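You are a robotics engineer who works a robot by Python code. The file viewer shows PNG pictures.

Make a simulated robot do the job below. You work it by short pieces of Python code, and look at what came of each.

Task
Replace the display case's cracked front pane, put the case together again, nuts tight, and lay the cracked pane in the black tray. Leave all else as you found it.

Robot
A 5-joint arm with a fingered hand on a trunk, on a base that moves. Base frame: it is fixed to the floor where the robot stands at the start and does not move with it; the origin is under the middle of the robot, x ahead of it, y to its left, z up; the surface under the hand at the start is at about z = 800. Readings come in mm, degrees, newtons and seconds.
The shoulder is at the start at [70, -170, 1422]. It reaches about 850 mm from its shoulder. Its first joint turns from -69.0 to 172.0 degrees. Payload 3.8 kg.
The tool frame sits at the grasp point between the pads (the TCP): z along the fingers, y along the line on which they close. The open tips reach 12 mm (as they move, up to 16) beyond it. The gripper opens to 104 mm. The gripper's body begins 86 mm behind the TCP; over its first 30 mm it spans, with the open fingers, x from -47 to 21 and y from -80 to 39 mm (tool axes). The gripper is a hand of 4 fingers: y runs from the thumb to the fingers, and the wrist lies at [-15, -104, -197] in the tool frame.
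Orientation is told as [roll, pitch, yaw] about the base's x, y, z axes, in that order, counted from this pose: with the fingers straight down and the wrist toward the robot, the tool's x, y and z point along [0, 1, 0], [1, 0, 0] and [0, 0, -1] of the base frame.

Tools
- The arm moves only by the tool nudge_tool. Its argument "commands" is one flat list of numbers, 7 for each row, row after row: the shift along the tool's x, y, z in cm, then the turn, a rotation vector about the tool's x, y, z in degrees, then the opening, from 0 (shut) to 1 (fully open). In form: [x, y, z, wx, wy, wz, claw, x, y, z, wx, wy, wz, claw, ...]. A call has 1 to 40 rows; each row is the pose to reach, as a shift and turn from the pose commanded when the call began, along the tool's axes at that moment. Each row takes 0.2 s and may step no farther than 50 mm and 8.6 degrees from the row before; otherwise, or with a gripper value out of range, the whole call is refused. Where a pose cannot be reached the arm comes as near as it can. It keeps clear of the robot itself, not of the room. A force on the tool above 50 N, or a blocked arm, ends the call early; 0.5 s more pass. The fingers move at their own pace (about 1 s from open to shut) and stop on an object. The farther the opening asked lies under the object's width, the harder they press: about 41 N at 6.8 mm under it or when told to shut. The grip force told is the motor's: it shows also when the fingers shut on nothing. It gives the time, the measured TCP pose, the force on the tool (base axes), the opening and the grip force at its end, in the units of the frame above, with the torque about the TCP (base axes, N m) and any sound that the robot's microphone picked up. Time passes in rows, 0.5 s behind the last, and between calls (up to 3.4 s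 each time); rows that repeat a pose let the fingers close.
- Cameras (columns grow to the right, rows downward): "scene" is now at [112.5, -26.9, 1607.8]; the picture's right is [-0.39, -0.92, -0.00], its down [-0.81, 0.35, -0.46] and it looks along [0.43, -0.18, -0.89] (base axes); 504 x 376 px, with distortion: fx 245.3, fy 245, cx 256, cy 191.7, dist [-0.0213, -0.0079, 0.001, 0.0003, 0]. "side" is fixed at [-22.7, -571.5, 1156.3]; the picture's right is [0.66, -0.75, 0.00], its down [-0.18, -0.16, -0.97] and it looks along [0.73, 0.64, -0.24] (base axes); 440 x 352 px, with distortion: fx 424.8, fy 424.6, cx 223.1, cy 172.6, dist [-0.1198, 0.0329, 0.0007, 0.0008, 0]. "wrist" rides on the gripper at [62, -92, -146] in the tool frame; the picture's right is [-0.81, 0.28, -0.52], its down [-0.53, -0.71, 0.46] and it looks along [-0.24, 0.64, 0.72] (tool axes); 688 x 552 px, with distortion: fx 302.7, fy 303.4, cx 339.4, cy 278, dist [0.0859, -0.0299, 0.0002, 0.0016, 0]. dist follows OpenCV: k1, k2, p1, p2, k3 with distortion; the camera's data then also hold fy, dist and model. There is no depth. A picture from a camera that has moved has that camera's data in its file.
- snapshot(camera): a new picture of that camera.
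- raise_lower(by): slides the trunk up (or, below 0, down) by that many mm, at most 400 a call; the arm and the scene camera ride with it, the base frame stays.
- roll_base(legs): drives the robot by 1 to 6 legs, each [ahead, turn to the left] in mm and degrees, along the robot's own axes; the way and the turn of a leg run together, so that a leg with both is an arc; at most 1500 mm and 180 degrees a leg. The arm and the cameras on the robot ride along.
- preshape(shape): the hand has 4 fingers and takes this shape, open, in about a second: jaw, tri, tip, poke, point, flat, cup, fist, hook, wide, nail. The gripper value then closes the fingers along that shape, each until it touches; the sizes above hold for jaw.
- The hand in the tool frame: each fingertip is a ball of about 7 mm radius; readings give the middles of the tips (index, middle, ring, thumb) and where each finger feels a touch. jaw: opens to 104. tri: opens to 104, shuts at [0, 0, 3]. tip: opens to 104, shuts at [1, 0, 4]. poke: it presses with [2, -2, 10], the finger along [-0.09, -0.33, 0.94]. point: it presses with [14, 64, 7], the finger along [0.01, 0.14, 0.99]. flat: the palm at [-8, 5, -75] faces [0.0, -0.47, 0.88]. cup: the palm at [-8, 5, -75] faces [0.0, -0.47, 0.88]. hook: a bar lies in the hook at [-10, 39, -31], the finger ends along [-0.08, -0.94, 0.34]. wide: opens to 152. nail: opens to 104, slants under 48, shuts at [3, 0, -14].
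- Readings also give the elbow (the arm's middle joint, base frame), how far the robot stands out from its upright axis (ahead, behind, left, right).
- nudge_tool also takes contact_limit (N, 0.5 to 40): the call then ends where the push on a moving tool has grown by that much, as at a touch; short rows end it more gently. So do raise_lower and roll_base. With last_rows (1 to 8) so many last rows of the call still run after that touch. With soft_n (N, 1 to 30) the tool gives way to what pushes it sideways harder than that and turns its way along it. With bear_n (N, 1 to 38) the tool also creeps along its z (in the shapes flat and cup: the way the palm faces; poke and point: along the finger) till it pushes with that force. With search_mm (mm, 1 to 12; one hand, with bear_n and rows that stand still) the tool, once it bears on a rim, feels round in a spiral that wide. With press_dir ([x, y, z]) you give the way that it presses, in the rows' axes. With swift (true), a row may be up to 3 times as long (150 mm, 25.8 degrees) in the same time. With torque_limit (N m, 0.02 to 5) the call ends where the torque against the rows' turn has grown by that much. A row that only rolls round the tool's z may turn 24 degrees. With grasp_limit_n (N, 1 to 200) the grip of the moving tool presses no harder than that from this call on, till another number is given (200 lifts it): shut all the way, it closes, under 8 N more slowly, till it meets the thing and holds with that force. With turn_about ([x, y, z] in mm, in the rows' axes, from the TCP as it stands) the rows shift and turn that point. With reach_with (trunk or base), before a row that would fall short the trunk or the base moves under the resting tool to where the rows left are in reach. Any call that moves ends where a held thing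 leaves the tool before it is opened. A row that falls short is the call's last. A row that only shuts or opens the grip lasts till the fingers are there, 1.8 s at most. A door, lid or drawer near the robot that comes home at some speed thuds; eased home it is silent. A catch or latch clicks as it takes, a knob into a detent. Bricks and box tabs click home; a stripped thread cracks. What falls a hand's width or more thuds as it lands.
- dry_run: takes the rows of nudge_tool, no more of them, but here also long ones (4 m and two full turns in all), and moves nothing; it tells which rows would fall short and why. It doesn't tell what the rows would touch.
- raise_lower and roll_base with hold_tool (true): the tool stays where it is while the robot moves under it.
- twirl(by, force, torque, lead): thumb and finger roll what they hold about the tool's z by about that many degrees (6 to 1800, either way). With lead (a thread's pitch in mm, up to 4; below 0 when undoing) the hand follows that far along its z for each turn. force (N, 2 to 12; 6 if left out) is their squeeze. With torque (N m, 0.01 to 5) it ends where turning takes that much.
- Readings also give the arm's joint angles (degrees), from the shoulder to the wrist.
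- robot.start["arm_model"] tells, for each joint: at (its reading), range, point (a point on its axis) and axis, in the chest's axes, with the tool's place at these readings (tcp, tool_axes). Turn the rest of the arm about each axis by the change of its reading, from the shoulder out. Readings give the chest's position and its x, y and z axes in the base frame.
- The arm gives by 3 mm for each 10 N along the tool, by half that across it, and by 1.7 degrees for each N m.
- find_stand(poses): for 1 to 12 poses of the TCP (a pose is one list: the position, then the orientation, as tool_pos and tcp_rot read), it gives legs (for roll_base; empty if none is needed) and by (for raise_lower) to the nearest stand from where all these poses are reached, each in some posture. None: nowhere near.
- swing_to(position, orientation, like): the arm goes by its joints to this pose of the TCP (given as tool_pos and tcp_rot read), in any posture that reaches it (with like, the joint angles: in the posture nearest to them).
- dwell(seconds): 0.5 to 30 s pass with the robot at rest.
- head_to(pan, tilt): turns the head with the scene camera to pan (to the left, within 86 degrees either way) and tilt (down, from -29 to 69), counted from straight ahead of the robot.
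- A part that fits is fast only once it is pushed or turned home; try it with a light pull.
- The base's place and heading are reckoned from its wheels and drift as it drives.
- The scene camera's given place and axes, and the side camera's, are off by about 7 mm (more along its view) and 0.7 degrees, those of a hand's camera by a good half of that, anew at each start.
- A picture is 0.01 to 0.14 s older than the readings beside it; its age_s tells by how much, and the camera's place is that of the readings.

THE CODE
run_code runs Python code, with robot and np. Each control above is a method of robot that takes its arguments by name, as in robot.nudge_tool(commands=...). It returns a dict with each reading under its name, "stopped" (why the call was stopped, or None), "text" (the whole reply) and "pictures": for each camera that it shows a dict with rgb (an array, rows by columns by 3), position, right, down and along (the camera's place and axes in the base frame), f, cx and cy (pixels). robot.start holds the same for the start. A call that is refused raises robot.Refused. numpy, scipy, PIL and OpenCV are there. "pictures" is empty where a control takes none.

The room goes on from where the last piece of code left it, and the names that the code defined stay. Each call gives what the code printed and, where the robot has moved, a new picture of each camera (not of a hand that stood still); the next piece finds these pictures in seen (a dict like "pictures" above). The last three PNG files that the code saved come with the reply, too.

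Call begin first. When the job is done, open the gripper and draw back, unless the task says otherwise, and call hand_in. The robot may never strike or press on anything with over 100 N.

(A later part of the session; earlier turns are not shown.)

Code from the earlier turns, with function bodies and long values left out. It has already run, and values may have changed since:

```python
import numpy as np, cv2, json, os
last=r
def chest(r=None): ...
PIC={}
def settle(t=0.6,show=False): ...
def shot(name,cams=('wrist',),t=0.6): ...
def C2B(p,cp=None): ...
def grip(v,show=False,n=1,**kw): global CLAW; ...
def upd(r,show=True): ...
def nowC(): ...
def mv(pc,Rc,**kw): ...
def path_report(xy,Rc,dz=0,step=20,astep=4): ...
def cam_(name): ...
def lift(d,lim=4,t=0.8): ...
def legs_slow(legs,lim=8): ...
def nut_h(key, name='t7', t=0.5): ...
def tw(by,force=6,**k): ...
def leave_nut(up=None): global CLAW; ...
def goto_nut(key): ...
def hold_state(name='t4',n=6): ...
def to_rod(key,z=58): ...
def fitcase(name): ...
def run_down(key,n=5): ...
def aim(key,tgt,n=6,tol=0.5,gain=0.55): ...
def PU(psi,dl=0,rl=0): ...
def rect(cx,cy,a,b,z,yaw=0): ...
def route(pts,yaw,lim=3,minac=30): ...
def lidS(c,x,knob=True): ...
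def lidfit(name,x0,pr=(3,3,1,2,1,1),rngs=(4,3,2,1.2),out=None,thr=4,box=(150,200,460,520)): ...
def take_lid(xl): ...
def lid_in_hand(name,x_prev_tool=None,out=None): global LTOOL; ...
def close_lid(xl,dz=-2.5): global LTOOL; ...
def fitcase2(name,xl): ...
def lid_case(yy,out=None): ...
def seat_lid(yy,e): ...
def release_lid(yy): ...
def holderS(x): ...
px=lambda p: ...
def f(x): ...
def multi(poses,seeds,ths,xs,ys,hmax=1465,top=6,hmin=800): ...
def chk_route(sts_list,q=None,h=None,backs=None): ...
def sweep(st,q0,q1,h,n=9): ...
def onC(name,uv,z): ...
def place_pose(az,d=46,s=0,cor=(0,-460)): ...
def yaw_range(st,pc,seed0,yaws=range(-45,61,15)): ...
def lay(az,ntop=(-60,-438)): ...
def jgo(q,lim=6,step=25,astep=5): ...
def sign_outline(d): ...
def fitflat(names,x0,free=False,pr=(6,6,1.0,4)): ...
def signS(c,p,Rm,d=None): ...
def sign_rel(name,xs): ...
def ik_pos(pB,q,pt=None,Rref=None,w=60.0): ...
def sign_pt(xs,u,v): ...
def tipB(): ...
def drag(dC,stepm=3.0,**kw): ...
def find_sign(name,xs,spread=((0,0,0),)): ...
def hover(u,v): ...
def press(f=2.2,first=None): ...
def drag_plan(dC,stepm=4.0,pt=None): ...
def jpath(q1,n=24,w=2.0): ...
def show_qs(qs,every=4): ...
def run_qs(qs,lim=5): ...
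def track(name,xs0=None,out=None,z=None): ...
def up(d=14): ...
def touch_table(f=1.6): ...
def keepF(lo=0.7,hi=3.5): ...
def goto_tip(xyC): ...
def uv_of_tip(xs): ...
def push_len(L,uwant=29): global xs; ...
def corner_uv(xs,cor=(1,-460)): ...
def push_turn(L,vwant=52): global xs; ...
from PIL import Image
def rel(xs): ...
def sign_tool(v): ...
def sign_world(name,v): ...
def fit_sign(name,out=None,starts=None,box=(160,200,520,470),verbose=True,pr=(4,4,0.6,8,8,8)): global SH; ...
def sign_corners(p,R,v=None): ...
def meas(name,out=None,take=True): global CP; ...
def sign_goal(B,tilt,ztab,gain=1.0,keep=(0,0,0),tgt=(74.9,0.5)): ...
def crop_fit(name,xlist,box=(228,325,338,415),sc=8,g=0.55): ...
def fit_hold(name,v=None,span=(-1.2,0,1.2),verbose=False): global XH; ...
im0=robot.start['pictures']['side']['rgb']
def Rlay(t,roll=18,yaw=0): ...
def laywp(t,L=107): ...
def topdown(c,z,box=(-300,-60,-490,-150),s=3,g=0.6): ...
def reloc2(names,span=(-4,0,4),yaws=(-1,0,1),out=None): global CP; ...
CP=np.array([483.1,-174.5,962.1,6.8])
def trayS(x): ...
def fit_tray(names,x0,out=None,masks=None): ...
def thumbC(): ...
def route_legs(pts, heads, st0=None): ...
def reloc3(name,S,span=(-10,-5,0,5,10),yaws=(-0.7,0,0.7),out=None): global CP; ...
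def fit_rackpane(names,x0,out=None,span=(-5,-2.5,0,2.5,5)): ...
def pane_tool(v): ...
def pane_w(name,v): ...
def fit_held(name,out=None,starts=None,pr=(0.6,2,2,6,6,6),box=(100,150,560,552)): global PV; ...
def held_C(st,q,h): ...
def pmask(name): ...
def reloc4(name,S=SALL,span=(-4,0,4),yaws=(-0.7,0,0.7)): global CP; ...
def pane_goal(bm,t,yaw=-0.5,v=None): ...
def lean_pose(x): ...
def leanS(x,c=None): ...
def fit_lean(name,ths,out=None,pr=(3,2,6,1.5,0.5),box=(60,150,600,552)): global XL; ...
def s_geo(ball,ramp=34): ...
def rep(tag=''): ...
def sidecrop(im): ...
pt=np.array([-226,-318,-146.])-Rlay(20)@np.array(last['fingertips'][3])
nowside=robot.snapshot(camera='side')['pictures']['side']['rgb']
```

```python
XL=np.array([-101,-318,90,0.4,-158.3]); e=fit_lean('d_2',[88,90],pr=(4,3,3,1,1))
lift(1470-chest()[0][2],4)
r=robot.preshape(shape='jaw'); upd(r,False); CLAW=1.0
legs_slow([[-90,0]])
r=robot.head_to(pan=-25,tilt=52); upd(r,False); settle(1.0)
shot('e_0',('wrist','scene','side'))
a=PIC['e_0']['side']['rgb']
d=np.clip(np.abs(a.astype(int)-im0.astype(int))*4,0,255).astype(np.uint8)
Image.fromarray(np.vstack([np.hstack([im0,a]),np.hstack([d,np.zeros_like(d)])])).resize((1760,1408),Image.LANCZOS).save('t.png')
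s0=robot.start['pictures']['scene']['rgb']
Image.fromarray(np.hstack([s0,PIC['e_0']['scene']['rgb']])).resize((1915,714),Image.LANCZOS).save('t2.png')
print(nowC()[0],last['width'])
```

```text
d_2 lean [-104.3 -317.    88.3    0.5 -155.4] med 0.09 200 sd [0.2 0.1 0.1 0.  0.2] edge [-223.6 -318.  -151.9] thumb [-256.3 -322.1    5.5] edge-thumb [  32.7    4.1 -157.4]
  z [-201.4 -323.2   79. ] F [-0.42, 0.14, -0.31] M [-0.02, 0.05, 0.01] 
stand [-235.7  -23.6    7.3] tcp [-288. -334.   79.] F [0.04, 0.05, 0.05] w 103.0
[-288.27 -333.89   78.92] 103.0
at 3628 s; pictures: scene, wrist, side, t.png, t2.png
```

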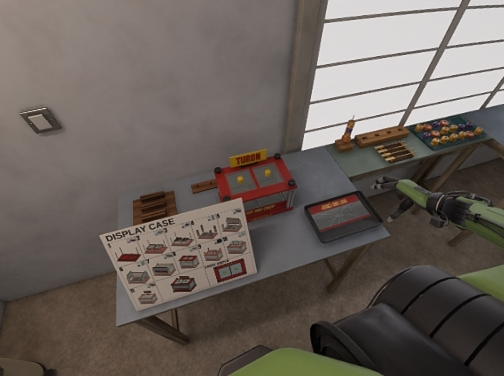

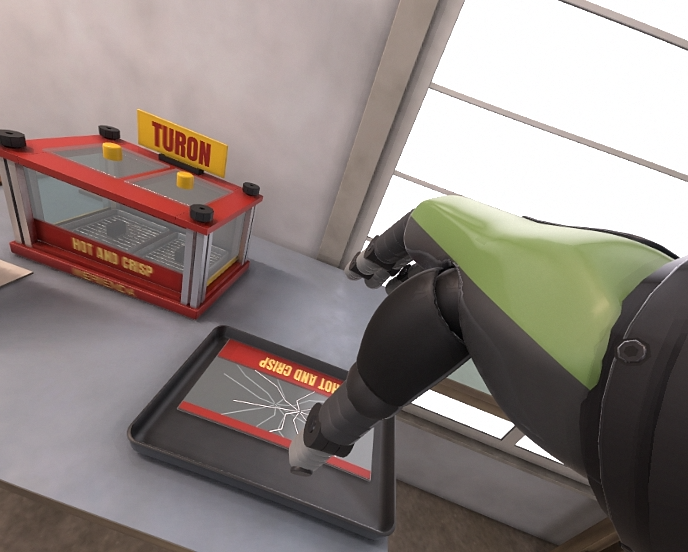

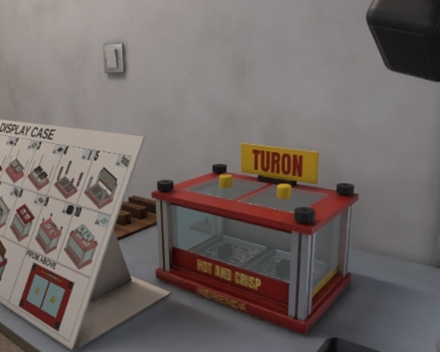

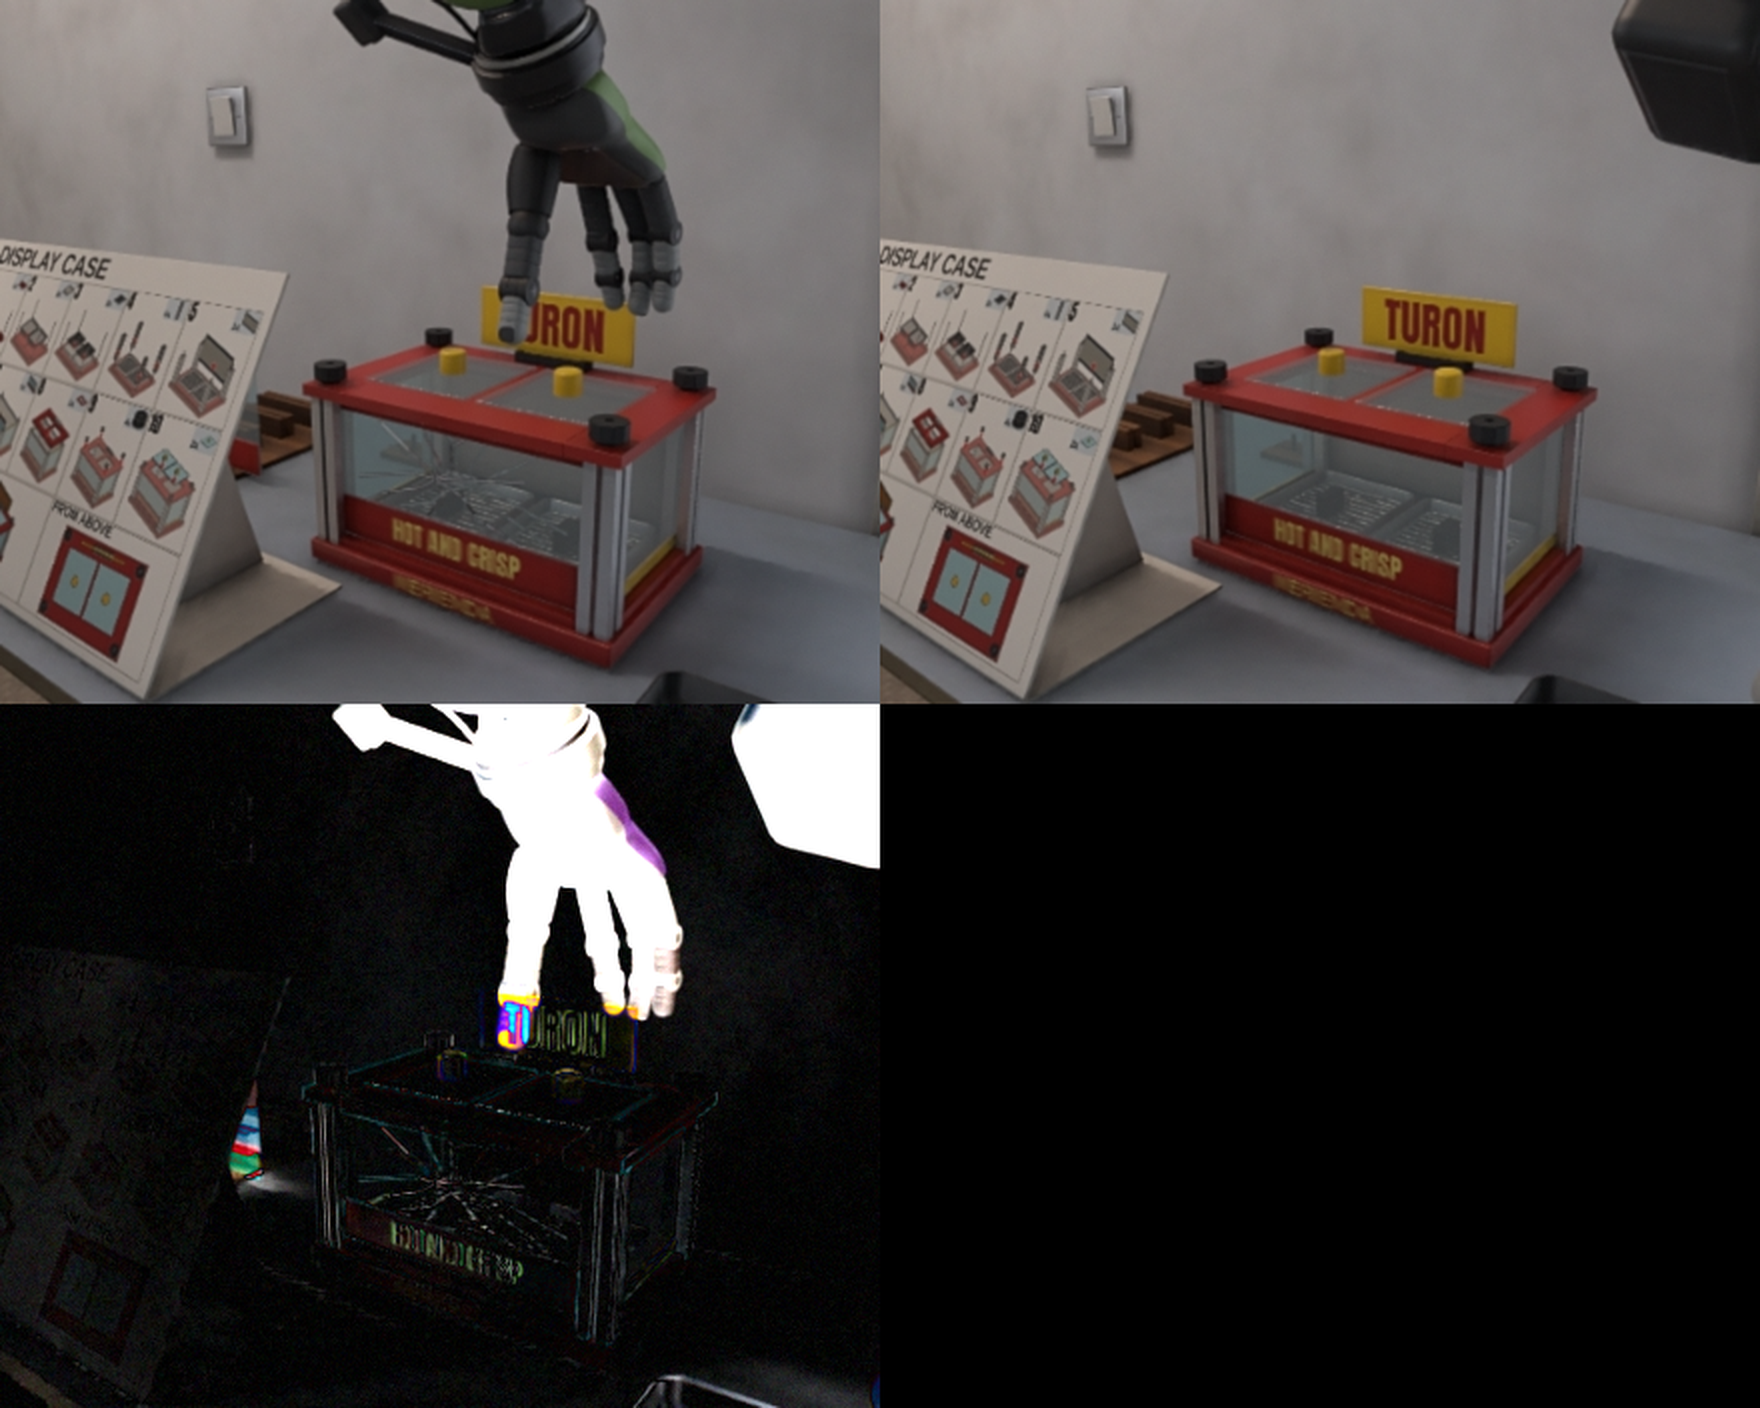

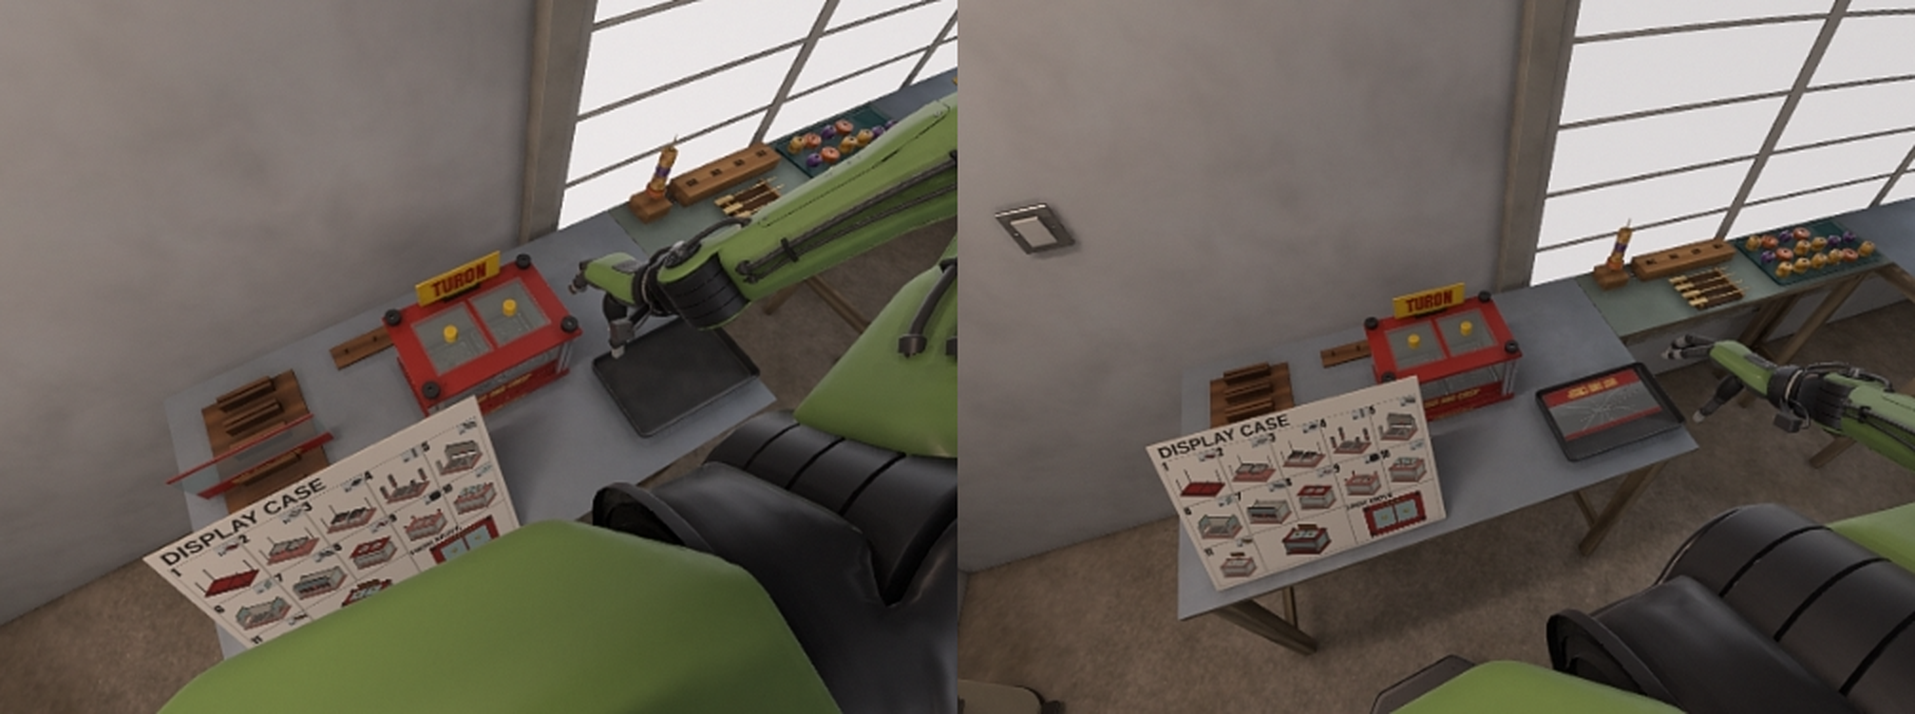

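Request:
hand_in()

```text
Handed in.
```

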